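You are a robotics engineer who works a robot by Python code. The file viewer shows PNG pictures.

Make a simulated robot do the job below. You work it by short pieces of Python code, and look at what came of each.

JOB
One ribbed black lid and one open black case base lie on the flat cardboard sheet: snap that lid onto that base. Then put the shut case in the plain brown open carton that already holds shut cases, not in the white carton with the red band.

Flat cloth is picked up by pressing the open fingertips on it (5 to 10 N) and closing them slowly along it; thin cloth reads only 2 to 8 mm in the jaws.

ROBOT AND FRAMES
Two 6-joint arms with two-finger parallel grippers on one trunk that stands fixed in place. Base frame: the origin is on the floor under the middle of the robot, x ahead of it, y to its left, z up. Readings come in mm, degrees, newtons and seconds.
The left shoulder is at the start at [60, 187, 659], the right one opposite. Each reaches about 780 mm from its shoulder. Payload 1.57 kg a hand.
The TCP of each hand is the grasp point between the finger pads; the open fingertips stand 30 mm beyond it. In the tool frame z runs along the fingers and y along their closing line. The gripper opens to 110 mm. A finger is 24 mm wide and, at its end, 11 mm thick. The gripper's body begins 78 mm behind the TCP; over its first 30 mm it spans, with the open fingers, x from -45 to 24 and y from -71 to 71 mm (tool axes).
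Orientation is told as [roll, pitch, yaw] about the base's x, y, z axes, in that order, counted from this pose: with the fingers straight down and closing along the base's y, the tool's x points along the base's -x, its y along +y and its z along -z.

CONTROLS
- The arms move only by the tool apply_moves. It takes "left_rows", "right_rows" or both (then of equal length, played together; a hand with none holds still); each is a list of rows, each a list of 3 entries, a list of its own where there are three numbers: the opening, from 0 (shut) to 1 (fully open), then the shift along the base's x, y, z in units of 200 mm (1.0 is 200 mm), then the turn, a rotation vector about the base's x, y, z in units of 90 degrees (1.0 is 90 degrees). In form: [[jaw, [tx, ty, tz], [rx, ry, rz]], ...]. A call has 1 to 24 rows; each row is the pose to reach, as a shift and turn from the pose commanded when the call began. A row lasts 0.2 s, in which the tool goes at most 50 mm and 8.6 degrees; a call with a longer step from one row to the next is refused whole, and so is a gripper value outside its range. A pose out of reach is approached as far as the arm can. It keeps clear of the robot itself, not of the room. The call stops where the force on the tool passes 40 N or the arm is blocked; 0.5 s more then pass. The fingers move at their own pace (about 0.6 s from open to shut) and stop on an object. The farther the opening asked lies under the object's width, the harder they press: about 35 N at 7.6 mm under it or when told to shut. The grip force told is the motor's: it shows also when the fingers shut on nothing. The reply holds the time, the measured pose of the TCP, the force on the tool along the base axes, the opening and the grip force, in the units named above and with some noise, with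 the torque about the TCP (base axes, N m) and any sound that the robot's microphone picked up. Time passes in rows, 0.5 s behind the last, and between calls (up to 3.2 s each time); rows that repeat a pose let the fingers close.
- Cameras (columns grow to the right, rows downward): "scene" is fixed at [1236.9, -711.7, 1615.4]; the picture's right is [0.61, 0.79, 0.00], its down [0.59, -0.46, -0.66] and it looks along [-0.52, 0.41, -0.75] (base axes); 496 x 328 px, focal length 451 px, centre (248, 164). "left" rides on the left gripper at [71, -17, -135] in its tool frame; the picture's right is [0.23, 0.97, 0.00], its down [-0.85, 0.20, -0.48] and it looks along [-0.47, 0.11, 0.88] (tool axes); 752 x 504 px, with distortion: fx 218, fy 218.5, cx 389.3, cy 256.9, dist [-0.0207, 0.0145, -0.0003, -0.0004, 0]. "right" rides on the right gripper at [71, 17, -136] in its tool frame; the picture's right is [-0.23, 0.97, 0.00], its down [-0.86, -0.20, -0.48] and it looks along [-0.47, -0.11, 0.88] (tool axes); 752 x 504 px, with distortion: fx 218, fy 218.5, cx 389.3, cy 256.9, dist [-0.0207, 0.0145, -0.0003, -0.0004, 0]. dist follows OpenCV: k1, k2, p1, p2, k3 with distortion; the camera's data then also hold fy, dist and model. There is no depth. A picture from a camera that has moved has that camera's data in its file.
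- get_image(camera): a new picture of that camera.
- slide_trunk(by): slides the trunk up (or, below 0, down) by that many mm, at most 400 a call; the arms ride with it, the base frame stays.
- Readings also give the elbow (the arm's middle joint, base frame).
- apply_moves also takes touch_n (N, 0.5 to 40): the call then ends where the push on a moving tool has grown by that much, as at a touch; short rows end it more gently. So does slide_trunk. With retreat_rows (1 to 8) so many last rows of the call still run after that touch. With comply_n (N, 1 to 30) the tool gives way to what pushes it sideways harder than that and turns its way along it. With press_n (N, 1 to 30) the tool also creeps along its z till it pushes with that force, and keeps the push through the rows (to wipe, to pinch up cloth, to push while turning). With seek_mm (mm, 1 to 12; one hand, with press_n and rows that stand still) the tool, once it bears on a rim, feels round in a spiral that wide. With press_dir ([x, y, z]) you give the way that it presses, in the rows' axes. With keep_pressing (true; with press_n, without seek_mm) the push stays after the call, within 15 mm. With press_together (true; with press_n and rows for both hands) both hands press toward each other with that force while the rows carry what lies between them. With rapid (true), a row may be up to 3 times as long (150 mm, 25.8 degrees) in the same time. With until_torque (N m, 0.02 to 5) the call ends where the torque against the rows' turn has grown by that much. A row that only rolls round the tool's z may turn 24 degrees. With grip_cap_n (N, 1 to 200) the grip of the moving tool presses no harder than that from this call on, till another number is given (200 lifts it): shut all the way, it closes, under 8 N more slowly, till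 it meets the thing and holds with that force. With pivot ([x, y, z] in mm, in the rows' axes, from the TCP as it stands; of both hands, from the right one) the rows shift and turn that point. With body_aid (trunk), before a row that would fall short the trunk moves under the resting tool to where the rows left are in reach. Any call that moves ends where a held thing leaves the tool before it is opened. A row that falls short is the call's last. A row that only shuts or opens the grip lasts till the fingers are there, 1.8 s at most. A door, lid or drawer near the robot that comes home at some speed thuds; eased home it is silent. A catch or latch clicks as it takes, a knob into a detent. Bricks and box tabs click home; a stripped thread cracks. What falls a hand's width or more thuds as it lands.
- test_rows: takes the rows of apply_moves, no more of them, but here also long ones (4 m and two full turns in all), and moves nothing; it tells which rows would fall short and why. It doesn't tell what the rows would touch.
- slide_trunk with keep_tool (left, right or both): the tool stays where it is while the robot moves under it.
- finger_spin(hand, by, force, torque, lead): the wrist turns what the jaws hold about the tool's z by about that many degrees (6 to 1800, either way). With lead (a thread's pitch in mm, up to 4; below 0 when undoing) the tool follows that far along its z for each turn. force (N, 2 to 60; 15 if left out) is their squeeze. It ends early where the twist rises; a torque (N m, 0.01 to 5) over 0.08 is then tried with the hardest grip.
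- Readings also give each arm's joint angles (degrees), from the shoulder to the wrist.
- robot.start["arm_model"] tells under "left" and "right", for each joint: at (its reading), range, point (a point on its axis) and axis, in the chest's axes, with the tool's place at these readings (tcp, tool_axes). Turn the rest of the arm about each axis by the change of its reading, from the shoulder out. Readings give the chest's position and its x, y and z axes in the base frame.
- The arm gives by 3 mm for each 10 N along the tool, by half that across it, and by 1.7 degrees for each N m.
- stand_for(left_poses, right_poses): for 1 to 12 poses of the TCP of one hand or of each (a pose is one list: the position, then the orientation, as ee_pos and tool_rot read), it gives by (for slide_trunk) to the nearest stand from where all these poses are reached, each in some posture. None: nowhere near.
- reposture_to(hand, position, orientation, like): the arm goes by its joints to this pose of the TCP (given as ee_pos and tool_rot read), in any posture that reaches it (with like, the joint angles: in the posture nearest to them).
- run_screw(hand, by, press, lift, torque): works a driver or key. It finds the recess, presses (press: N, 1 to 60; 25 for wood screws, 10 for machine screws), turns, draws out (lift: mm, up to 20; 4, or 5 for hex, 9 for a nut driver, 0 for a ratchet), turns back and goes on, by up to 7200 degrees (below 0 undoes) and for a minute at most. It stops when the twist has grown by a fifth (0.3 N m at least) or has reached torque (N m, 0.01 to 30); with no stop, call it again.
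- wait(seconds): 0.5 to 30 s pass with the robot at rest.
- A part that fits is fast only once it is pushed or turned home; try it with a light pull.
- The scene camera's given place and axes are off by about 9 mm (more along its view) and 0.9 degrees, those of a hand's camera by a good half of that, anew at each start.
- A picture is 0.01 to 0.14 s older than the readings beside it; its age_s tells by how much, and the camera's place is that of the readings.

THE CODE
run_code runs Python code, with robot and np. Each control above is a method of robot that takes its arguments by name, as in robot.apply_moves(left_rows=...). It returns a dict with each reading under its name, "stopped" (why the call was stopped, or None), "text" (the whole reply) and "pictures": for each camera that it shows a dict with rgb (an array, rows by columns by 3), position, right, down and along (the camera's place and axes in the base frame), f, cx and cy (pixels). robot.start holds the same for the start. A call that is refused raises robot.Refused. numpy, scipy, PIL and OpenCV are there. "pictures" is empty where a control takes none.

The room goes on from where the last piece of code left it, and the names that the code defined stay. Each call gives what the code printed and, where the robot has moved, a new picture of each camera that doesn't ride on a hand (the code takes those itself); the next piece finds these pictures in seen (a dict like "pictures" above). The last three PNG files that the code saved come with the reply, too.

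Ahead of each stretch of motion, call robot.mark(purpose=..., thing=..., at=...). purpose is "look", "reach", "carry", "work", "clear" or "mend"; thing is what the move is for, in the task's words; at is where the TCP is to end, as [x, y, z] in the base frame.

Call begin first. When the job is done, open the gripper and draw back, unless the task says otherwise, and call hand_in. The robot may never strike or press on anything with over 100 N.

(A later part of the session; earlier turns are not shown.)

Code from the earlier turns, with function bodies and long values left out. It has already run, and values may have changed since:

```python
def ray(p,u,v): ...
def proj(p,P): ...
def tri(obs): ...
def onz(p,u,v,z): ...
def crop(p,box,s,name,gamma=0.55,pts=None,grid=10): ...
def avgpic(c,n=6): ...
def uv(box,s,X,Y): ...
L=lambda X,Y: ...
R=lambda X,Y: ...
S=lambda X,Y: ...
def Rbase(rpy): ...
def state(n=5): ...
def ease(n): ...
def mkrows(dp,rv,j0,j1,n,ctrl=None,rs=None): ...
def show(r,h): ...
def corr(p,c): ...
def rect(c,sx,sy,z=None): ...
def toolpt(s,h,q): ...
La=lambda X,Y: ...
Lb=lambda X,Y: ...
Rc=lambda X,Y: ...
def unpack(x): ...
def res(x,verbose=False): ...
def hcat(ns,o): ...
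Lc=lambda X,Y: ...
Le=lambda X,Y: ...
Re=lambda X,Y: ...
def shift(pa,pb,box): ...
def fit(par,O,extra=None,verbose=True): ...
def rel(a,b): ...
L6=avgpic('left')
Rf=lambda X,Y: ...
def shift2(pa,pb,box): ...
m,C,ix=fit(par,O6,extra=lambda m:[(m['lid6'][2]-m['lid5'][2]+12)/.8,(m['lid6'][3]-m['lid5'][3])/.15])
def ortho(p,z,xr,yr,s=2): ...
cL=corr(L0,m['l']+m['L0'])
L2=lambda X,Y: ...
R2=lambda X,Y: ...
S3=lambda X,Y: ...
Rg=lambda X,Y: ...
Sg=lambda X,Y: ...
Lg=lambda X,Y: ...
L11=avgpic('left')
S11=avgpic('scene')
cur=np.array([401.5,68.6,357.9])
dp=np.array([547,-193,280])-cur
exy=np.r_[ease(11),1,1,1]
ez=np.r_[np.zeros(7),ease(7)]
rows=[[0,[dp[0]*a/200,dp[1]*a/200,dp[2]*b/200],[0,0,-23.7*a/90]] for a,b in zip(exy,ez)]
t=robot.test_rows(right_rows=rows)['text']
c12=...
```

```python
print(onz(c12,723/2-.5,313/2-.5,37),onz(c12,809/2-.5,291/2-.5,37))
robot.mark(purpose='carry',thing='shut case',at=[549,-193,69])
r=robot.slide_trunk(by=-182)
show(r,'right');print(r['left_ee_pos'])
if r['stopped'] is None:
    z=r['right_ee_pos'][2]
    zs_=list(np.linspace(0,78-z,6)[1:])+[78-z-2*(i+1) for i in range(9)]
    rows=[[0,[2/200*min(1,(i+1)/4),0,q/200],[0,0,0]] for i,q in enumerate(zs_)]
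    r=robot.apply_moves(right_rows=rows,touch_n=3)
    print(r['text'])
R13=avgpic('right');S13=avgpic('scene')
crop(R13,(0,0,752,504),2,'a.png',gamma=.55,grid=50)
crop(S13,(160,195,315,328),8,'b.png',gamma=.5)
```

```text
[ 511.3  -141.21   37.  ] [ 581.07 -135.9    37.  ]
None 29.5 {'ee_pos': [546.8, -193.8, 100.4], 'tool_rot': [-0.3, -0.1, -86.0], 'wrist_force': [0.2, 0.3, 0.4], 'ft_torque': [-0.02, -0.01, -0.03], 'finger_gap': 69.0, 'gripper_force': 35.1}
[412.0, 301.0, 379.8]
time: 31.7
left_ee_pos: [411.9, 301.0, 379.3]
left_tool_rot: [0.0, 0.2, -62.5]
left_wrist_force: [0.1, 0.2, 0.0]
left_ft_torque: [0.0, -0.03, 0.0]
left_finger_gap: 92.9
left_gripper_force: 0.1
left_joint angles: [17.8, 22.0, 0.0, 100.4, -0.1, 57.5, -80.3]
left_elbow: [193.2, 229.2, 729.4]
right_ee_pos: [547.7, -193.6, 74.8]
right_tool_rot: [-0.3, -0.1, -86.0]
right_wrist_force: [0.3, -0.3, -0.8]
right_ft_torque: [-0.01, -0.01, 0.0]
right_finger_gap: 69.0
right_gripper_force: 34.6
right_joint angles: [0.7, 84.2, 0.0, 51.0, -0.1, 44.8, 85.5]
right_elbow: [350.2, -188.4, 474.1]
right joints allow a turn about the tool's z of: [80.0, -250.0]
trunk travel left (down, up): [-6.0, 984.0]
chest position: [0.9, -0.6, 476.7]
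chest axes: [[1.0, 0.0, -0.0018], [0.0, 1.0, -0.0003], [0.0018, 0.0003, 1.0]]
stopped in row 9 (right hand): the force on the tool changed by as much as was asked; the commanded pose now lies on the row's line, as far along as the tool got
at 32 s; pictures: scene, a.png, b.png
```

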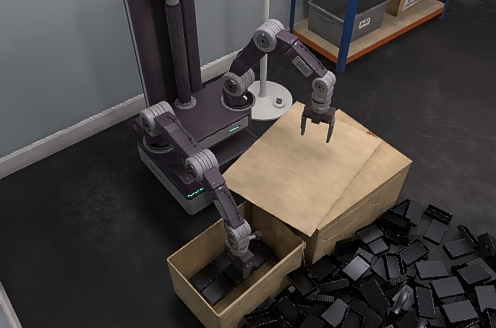

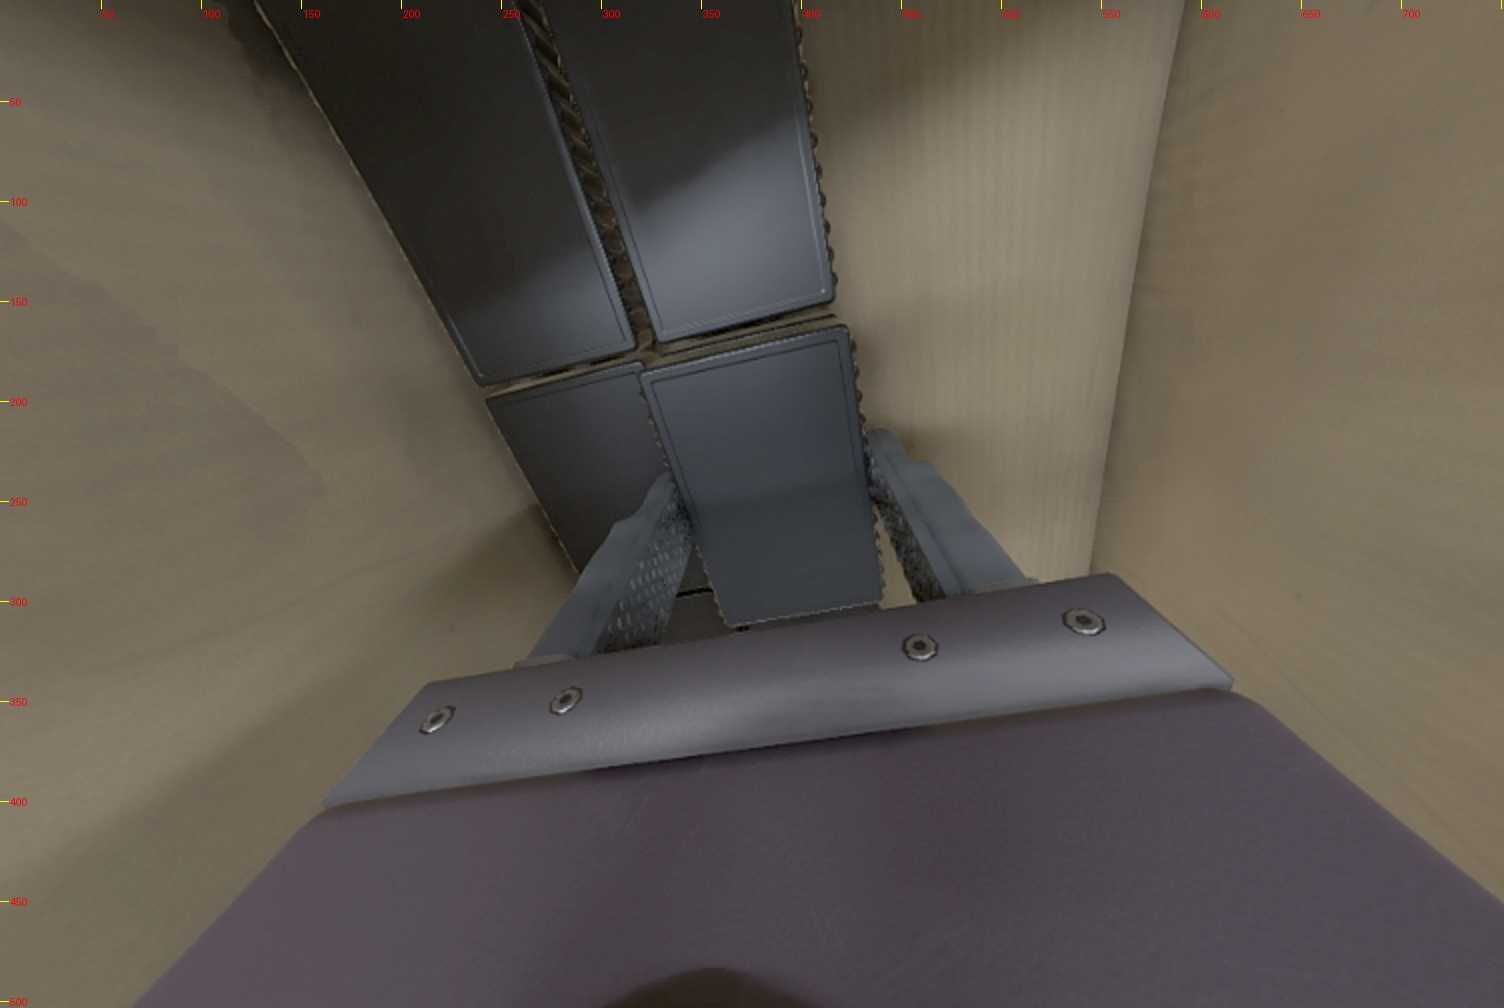

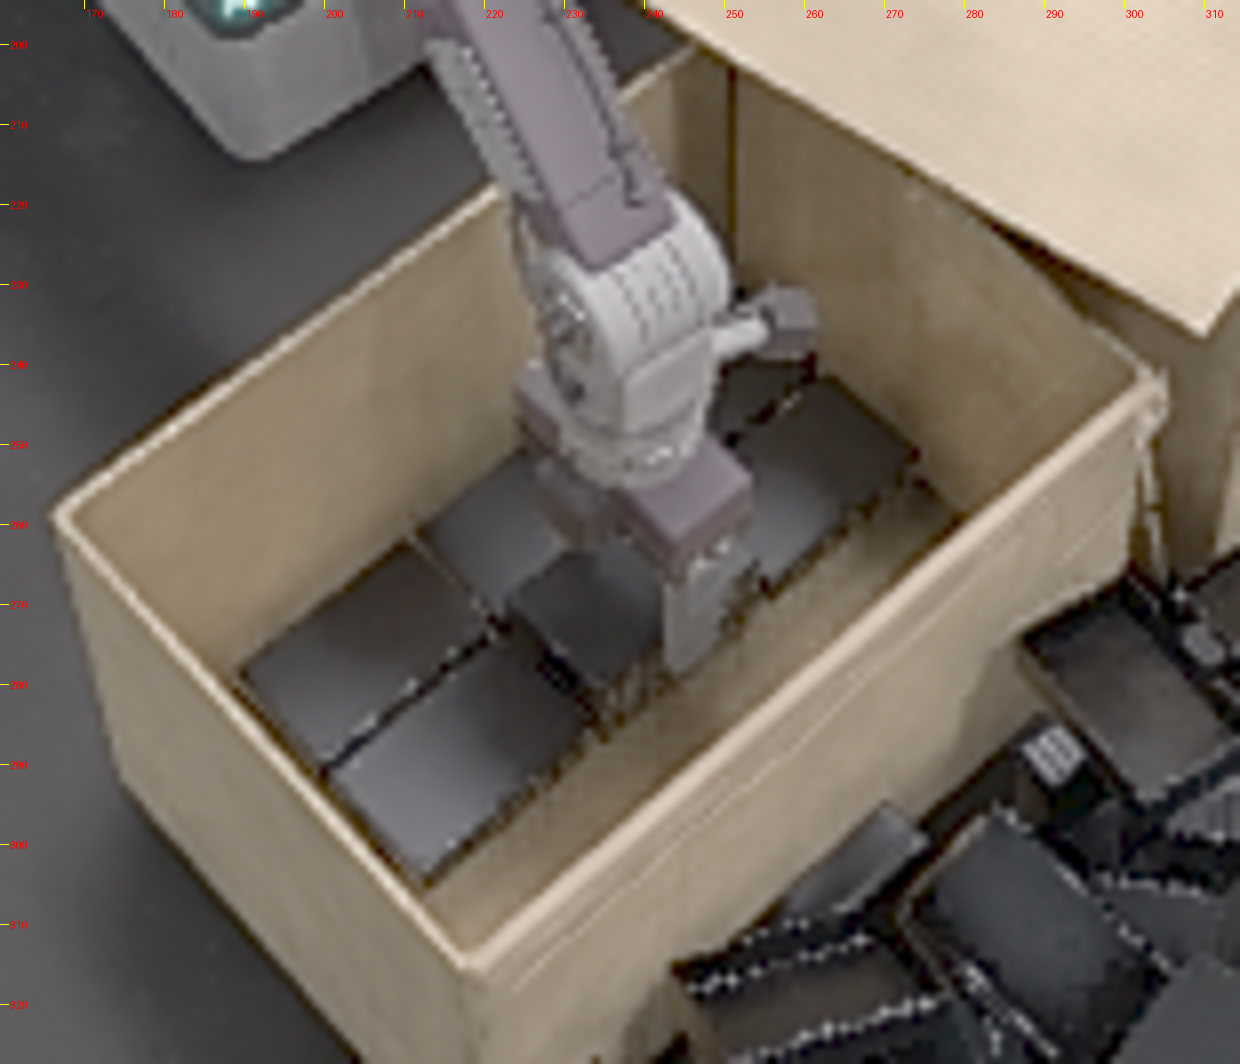

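```python
c13=corr(R13,m['r'])
for z in [38,41,44]: print(z,np.linalg.norm(onz(c13,658/2,343/2,z)-onz(c13,835/2,300/2,z)))
robot.mark(purpose='clear',thing='shut case',at=[548,-193,355])
rows=[[.82,[0,0,0],[0,0,0]]]+mkrows([0,0,280],[0,0,0],.82,.82,10)
for i,q in enumerate(rows[-4:]): q[0]=1.0
t=robot.test_rows(right_rows=rows)['text'];print(t)
if 'every row' in t:
    r=robot.apply_moves(right_rows=rows);print(r['text'])
R14=avgpic('right');S14=avgpic('scene')
crop(R14,(200,40,560,320),4,'a.png',gamma=.55,grid=50)
crop(S14,(160,195,315,328),8,'b.png',gamma=.5)
crop(S14,(0,0,496,328),3,'c.png',gamma=.8,grid=0)
```

```text
38 66.1445992049337
41 64.98448091356262
44 63.82436262219177
every row is in reach
time: 34.8
left_ee_pos: [411.9, 301.0, 379.3]
left_tool_rot: [0.0, 0.2, -62.5]
left_wrist_force: [0.2, 0.4, 0.7]
left_ft_torque: [-0.01, -0.01, -0.04]
left_finger_gap: 92.9
left_gripper_force: 0.0
left_joint angles: [17.8, 22.0, 0.0, 100.4, -0.1, 57.5, -80.3]
left_elbow: [190.1, 230.6, 729.8]
right_ee_pos: [547.2, -193.1, 354.4]
right_tool_rot: [0.1, -0.1, -86.1]
right_wrist_force: [-0.1, 0.0, 0.1]
right_ft_torque: [0.01, 0.0, -0.01]
right_finger_gap: 109.8
right_gripper_force: 0.0
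right_joint angles: [0.7, 48.6, 0.0, 58.8, -0.1, 72.4, 85.5]
right_elbow: [298.3, -188.8, 641.9]
right joints allow a turn about the tool's z of: [80.0, -250.0]
trunk travel left (down, up): [-6.0, 984.0]
chest position: [0.8, -0.6, 476.7]
chest axes: [[1.0, 0.0, -0.0016], [0.0, 1.0, -0.0003], [0.0016, 0.0003, 1.0]]
at 35 s; pictures: scene, a.png, b.png, c.png
```

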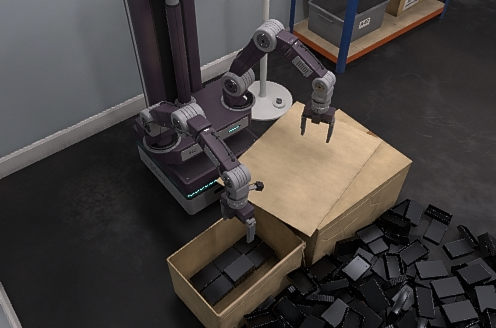

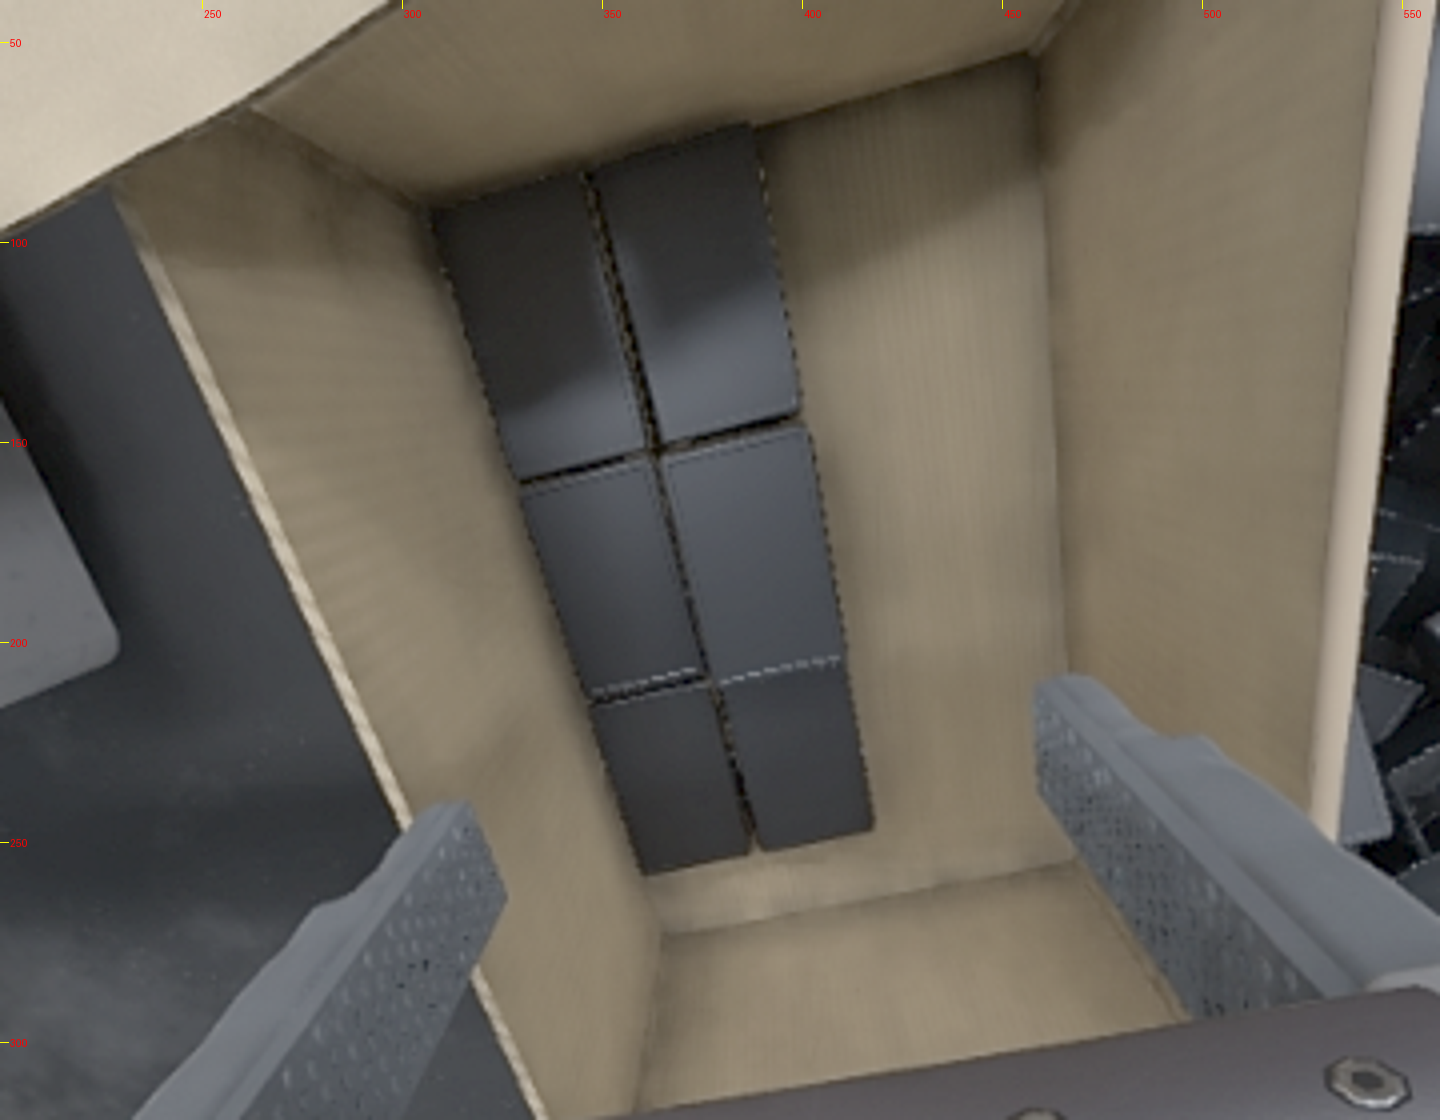

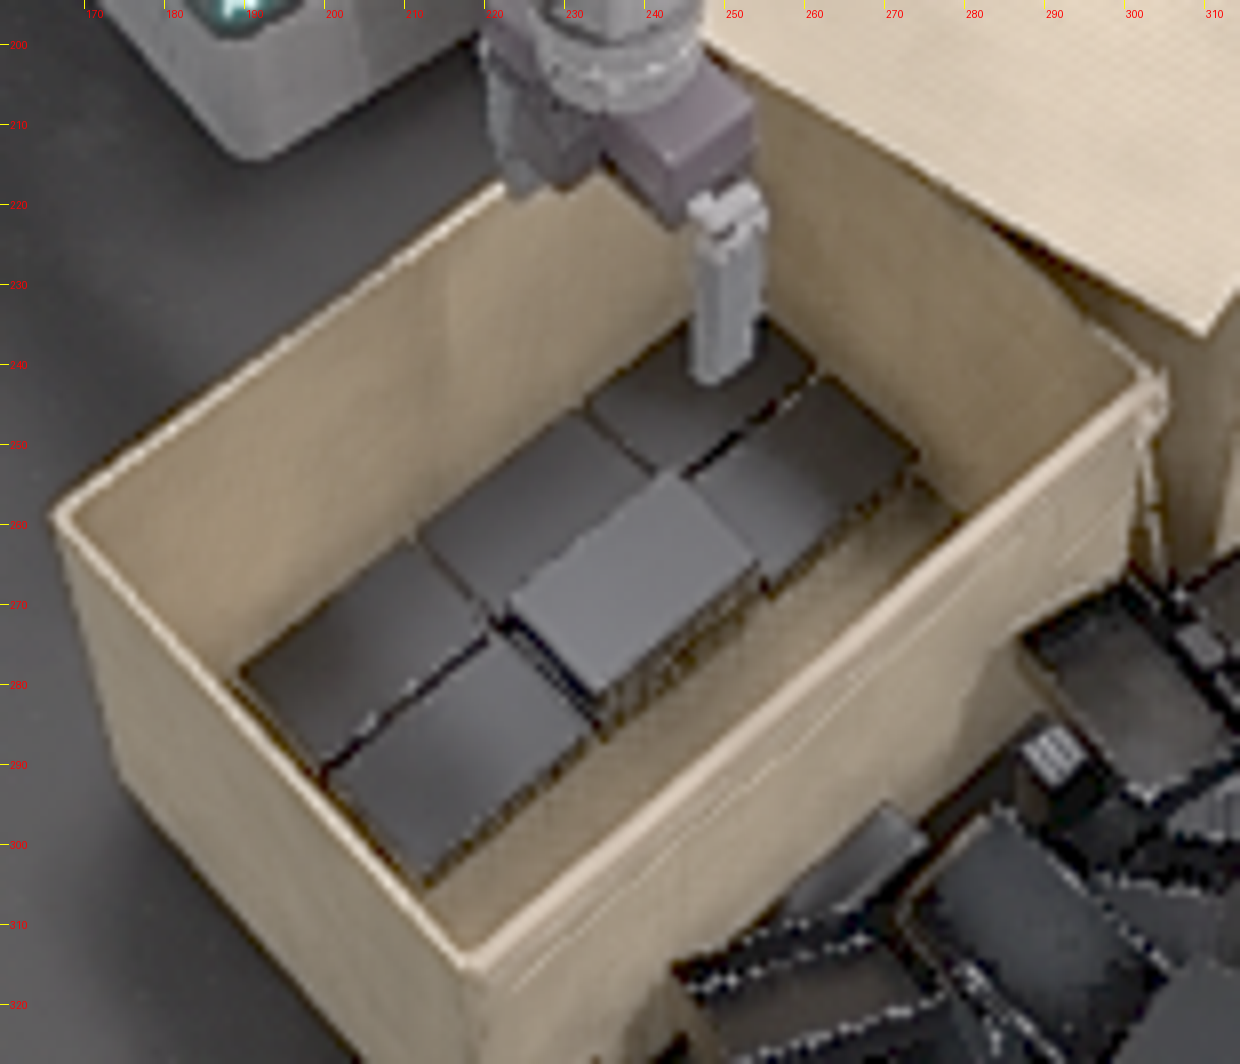

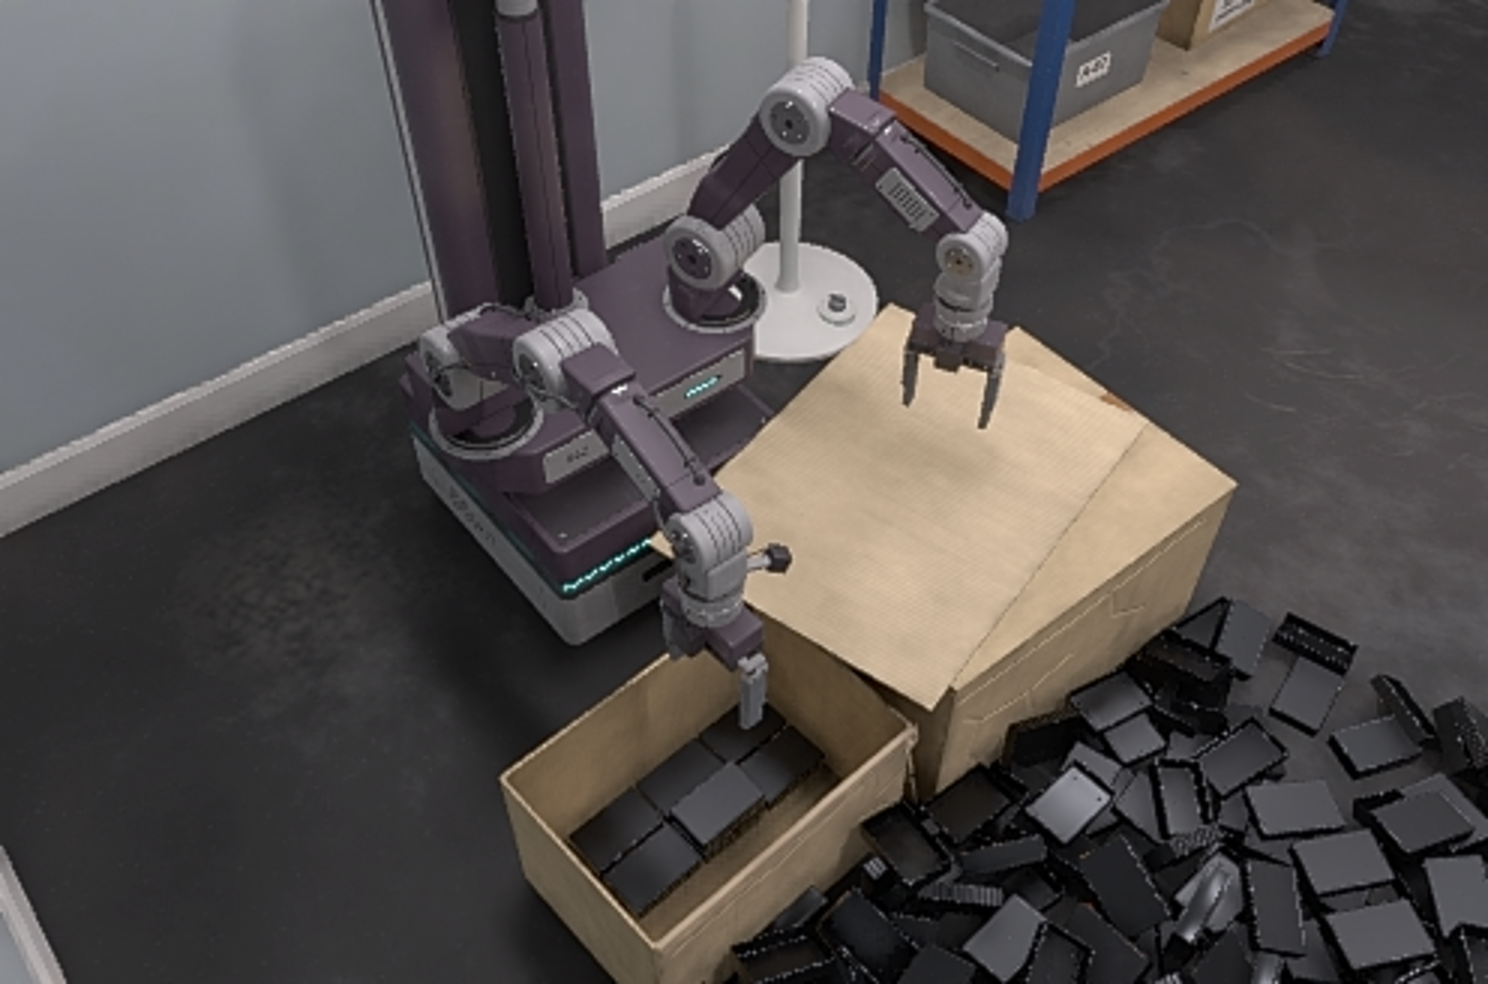

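Request:
hand_in()

```text
Handed in.
```

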